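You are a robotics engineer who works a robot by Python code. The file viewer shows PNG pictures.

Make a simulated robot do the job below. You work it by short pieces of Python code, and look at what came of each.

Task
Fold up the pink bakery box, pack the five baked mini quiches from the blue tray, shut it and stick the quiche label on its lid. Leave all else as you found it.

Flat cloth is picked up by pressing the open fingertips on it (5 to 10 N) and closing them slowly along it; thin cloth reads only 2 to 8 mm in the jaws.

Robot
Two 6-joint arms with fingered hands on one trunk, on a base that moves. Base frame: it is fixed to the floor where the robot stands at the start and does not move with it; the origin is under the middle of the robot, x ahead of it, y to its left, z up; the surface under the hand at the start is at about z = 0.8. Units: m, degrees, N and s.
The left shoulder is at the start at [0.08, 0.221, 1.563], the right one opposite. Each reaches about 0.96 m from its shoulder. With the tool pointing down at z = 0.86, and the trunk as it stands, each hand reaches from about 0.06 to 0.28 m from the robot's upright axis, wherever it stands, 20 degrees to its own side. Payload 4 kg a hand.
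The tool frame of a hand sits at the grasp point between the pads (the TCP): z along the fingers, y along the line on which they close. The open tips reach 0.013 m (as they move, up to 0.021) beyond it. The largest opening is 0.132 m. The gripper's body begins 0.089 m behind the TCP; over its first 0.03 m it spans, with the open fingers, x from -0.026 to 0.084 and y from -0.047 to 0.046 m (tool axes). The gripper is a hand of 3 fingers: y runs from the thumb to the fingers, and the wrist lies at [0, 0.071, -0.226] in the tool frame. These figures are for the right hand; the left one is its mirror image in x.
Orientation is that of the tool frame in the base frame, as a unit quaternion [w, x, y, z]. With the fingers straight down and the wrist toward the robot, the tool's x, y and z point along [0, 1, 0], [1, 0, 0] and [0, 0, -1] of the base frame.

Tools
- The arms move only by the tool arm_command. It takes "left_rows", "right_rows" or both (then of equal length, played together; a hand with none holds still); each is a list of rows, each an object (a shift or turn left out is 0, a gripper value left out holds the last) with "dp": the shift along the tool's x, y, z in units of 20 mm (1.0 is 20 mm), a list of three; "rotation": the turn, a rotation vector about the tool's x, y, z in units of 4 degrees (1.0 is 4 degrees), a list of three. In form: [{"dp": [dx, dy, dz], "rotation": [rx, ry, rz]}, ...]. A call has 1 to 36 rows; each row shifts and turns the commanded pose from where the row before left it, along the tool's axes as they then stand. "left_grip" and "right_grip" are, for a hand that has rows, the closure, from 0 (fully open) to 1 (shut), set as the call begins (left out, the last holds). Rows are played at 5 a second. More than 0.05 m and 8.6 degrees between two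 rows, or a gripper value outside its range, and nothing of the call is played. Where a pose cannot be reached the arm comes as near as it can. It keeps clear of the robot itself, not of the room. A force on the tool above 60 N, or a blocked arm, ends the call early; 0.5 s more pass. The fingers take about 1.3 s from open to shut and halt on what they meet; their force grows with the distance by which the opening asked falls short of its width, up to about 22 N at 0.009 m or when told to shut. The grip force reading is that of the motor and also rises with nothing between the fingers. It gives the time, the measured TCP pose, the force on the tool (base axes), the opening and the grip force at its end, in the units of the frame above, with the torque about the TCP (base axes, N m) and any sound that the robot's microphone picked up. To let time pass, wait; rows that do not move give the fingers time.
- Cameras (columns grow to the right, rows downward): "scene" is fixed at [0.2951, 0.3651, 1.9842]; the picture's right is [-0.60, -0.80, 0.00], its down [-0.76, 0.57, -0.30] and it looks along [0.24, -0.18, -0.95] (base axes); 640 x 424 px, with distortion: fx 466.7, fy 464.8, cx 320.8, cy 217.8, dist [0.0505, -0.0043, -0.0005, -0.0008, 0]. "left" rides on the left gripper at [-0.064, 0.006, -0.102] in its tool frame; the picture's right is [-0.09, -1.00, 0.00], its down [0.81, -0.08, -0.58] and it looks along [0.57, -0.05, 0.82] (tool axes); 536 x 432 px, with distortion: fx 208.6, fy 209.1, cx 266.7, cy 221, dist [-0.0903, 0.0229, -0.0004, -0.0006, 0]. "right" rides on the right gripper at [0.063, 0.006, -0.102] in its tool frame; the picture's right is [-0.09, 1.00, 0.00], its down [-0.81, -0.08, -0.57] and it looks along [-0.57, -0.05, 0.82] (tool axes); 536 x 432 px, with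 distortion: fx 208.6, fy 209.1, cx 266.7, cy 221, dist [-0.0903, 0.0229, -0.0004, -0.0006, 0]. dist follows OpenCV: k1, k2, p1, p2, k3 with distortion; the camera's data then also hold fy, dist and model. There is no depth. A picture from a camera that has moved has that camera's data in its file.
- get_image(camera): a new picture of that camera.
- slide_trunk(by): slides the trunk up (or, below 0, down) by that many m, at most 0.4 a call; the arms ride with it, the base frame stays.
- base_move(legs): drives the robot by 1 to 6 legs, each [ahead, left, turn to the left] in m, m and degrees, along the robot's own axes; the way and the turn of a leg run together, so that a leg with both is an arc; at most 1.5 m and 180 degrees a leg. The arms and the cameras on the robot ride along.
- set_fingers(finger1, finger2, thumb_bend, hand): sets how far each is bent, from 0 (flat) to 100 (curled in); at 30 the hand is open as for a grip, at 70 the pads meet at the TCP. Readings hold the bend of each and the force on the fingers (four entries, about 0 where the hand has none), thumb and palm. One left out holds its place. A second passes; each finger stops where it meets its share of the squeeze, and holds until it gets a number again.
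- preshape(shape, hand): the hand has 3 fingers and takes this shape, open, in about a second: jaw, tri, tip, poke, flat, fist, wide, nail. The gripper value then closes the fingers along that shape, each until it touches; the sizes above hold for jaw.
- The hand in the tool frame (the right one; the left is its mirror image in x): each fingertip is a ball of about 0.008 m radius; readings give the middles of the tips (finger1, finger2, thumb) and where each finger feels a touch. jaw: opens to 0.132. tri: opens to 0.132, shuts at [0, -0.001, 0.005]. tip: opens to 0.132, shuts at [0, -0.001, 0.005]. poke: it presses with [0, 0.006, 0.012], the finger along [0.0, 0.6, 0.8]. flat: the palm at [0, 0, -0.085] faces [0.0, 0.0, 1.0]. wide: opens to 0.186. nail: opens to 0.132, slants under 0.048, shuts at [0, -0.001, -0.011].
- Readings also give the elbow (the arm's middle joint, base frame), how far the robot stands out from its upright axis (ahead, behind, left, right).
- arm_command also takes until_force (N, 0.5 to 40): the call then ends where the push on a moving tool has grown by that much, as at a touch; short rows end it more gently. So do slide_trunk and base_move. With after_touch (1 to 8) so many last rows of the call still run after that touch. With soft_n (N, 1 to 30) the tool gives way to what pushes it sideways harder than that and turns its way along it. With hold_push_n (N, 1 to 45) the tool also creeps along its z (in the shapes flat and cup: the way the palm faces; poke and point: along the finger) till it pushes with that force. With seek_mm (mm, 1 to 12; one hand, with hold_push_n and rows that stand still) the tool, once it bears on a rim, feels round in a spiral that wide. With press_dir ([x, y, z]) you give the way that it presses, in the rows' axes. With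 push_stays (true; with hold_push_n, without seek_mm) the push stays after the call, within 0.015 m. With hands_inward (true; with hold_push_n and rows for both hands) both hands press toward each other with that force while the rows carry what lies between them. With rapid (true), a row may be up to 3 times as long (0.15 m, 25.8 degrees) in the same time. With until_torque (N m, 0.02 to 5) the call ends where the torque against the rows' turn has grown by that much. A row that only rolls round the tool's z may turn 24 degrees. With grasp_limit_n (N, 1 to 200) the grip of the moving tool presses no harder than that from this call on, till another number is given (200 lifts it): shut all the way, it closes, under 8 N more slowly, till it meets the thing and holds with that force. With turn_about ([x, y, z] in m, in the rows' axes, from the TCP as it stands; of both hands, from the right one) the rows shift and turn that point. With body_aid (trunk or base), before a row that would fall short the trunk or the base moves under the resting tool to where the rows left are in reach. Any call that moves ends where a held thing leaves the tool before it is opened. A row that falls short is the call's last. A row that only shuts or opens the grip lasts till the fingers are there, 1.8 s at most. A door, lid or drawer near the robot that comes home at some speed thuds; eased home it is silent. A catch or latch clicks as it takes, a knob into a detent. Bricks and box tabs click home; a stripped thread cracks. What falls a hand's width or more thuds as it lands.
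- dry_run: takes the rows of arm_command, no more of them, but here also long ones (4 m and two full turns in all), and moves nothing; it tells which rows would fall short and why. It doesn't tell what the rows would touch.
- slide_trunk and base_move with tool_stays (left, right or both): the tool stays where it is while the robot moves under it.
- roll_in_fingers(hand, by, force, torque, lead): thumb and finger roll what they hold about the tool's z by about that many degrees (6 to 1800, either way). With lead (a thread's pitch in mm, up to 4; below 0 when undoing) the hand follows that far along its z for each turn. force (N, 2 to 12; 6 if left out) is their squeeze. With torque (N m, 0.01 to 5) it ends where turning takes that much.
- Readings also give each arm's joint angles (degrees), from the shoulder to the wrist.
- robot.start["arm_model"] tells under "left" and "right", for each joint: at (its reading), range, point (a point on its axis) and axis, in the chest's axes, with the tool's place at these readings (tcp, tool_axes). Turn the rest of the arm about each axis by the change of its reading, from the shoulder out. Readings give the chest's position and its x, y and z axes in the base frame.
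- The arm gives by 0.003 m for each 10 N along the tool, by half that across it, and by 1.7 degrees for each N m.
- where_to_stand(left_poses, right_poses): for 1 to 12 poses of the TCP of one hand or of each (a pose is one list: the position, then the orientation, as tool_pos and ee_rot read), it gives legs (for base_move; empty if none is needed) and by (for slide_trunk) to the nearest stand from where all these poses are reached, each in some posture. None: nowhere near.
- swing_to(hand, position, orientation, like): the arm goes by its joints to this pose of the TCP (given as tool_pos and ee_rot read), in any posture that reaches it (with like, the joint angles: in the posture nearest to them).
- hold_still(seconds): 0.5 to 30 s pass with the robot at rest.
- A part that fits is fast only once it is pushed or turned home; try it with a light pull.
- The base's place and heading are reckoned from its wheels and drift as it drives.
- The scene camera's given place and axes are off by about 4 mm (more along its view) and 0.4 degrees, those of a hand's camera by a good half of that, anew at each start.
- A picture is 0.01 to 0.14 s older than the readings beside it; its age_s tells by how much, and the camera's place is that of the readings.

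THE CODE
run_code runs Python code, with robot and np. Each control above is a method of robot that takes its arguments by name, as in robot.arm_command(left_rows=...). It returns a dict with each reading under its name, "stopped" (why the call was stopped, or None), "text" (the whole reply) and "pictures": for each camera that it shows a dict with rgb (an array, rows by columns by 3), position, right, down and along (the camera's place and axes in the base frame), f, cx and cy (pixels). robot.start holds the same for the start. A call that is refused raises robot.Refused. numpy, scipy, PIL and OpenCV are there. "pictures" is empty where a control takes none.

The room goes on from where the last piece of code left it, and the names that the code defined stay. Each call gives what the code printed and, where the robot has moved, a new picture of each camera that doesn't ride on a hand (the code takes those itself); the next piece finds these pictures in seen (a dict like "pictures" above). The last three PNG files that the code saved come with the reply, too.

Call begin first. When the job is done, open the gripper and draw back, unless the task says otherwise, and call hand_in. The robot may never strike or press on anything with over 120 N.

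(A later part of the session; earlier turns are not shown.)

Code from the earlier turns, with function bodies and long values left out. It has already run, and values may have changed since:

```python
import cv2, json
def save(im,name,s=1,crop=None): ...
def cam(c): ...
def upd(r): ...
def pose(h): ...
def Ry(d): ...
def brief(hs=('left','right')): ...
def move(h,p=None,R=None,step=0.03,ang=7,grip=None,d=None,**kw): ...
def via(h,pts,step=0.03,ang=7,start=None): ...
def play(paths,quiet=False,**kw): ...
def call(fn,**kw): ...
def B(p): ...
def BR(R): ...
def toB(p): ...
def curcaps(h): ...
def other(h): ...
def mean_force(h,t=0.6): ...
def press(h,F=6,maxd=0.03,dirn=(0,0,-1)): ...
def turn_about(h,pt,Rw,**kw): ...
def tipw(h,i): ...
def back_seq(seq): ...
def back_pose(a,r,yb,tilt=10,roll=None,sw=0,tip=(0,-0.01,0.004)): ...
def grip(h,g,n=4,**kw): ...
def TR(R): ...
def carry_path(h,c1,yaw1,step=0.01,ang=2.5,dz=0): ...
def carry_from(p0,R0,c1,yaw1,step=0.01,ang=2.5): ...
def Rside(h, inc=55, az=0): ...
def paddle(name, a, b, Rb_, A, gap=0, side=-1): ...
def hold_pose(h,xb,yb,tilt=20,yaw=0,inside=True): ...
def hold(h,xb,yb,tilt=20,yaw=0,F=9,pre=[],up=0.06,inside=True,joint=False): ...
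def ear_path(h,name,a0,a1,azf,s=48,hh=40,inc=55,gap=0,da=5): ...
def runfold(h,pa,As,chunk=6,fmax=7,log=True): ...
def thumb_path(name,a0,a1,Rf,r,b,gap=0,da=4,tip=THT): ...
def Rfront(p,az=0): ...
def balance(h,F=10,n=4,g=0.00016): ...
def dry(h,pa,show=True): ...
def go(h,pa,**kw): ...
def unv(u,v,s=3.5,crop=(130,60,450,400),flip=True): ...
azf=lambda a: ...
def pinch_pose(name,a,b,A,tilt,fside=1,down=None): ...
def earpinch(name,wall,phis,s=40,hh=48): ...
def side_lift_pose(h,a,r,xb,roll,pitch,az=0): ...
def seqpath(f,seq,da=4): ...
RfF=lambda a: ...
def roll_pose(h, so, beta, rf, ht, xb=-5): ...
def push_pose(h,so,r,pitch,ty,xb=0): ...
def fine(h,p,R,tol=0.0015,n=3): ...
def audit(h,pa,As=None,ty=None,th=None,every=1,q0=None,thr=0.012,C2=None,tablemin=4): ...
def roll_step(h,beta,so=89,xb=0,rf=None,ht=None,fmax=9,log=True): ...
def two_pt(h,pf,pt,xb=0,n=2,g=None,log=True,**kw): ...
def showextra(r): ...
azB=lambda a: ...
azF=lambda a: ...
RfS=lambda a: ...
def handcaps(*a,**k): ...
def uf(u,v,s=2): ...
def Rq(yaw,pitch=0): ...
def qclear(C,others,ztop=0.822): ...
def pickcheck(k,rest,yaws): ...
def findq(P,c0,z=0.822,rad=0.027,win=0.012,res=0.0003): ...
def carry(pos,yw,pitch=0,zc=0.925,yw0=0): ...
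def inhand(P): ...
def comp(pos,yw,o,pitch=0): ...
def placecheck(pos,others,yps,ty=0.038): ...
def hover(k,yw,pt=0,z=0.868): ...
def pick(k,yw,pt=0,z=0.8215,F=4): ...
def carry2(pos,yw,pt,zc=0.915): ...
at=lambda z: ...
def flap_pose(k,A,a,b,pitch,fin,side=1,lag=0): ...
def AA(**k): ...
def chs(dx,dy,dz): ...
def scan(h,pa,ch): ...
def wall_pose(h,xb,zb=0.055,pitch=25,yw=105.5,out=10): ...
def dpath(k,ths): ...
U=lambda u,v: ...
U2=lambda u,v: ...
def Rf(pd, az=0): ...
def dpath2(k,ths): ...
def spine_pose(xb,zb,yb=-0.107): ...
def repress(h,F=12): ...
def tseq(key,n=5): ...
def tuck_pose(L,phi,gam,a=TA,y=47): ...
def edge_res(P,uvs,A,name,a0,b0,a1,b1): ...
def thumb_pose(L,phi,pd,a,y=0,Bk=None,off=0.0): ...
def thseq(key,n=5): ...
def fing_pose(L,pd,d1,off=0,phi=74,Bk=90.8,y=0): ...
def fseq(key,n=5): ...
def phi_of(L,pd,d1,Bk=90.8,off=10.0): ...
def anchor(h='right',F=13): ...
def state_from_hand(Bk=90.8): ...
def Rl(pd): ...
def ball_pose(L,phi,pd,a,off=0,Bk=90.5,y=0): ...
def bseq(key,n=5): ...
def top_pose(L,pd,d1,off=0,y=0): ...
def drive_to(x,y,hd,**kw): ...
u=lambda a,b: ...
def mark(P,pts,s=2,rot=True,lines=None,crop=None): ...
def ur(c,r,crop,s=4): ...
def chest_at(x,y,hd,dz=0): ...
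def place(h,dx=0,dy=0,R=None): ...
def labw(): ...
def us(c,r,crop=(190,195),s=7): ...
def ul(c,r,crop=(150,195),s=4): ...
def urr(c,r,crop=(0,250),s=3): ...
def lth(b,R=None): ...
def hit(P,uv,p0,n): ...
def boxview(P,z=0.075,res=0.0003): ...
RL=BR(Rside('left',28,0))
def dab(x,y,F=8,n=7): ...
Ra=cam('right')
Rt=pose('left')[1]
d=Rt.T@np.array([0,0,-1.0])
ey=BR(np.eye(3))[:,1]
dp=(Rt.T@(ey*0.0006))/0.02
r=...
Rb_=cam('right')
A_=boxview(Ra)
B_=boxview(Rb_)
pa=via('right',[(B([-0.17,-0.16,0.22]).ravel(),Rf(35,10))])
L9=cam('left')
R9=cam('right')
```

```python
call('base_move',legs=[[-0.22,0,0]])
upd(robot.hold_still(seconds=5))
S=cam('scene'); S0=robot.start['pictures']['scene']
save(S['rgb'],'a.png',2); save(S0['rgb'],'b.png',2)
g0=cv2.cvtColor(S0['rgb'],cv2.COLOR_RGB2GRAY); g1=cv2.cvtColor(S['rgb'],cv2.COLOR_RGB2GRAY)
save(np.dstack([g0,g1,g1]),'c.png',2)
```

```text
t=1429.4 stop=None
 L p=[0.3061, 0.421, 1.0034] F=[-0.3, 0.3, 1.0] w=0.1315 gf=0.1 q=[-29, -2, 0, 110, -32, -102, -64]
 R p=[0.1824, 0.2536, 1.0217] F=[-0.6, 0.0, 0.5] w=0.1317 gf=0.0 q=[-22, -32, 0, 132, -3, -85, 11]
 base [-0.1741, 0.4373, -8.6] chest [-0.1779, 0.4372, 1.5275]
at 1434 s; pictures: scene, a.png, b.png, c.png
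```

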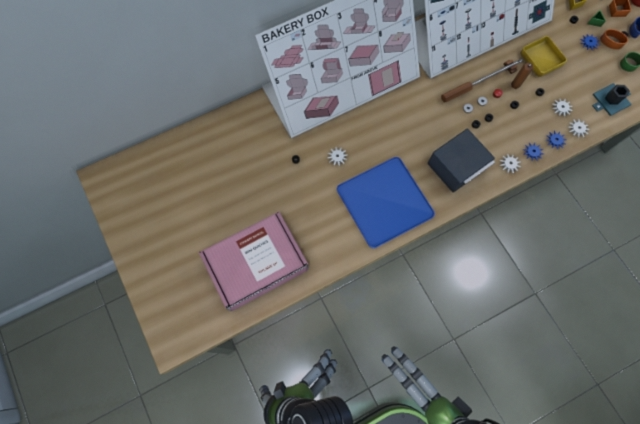

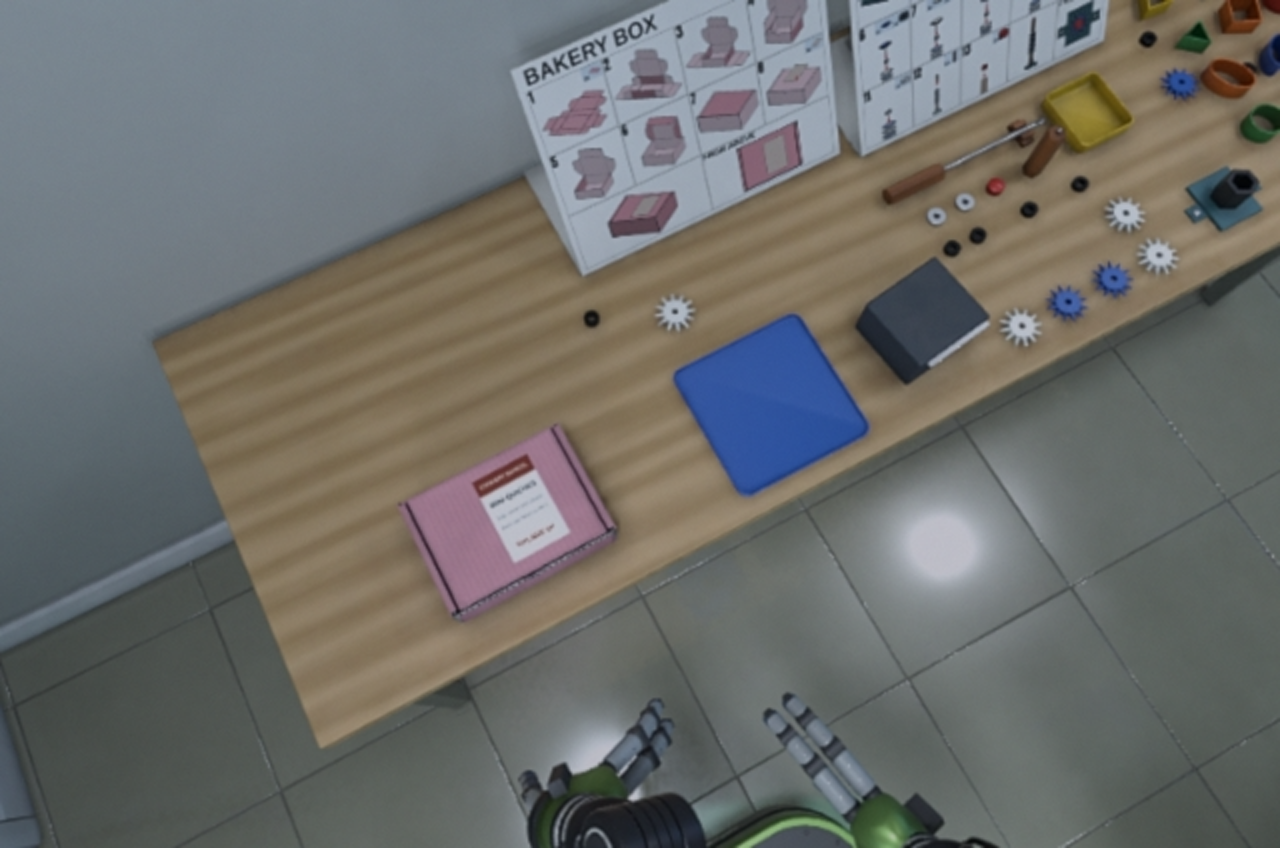

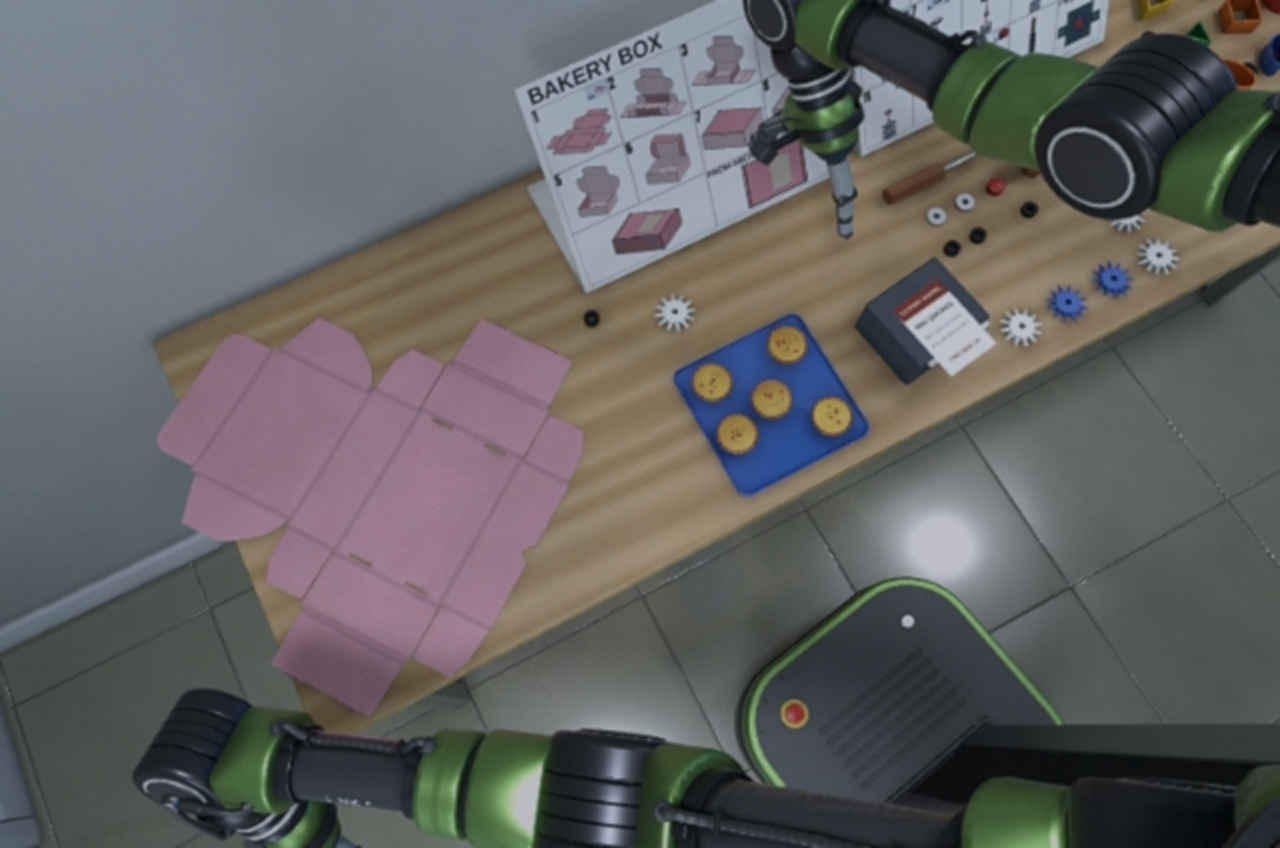

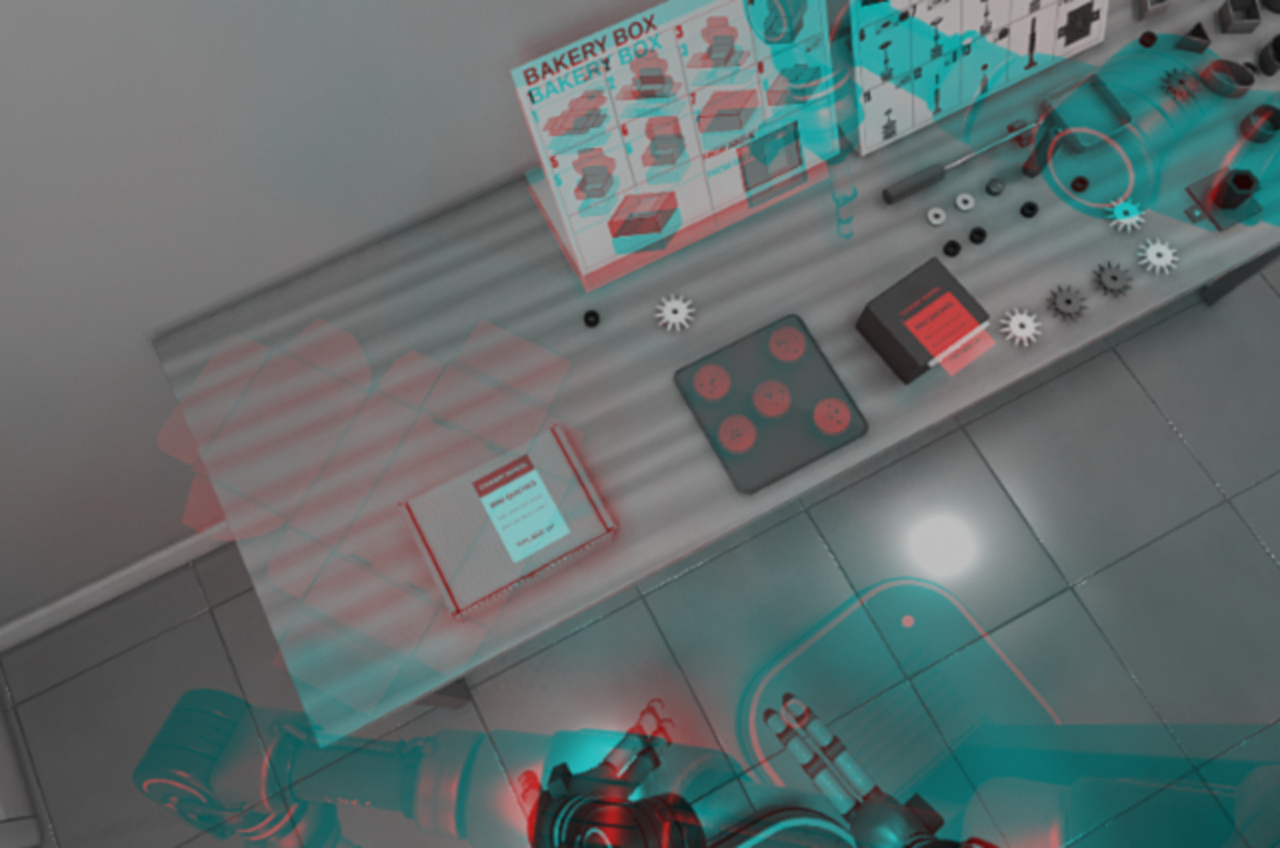

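Request:
hand_in()

```text
Handed in.
```

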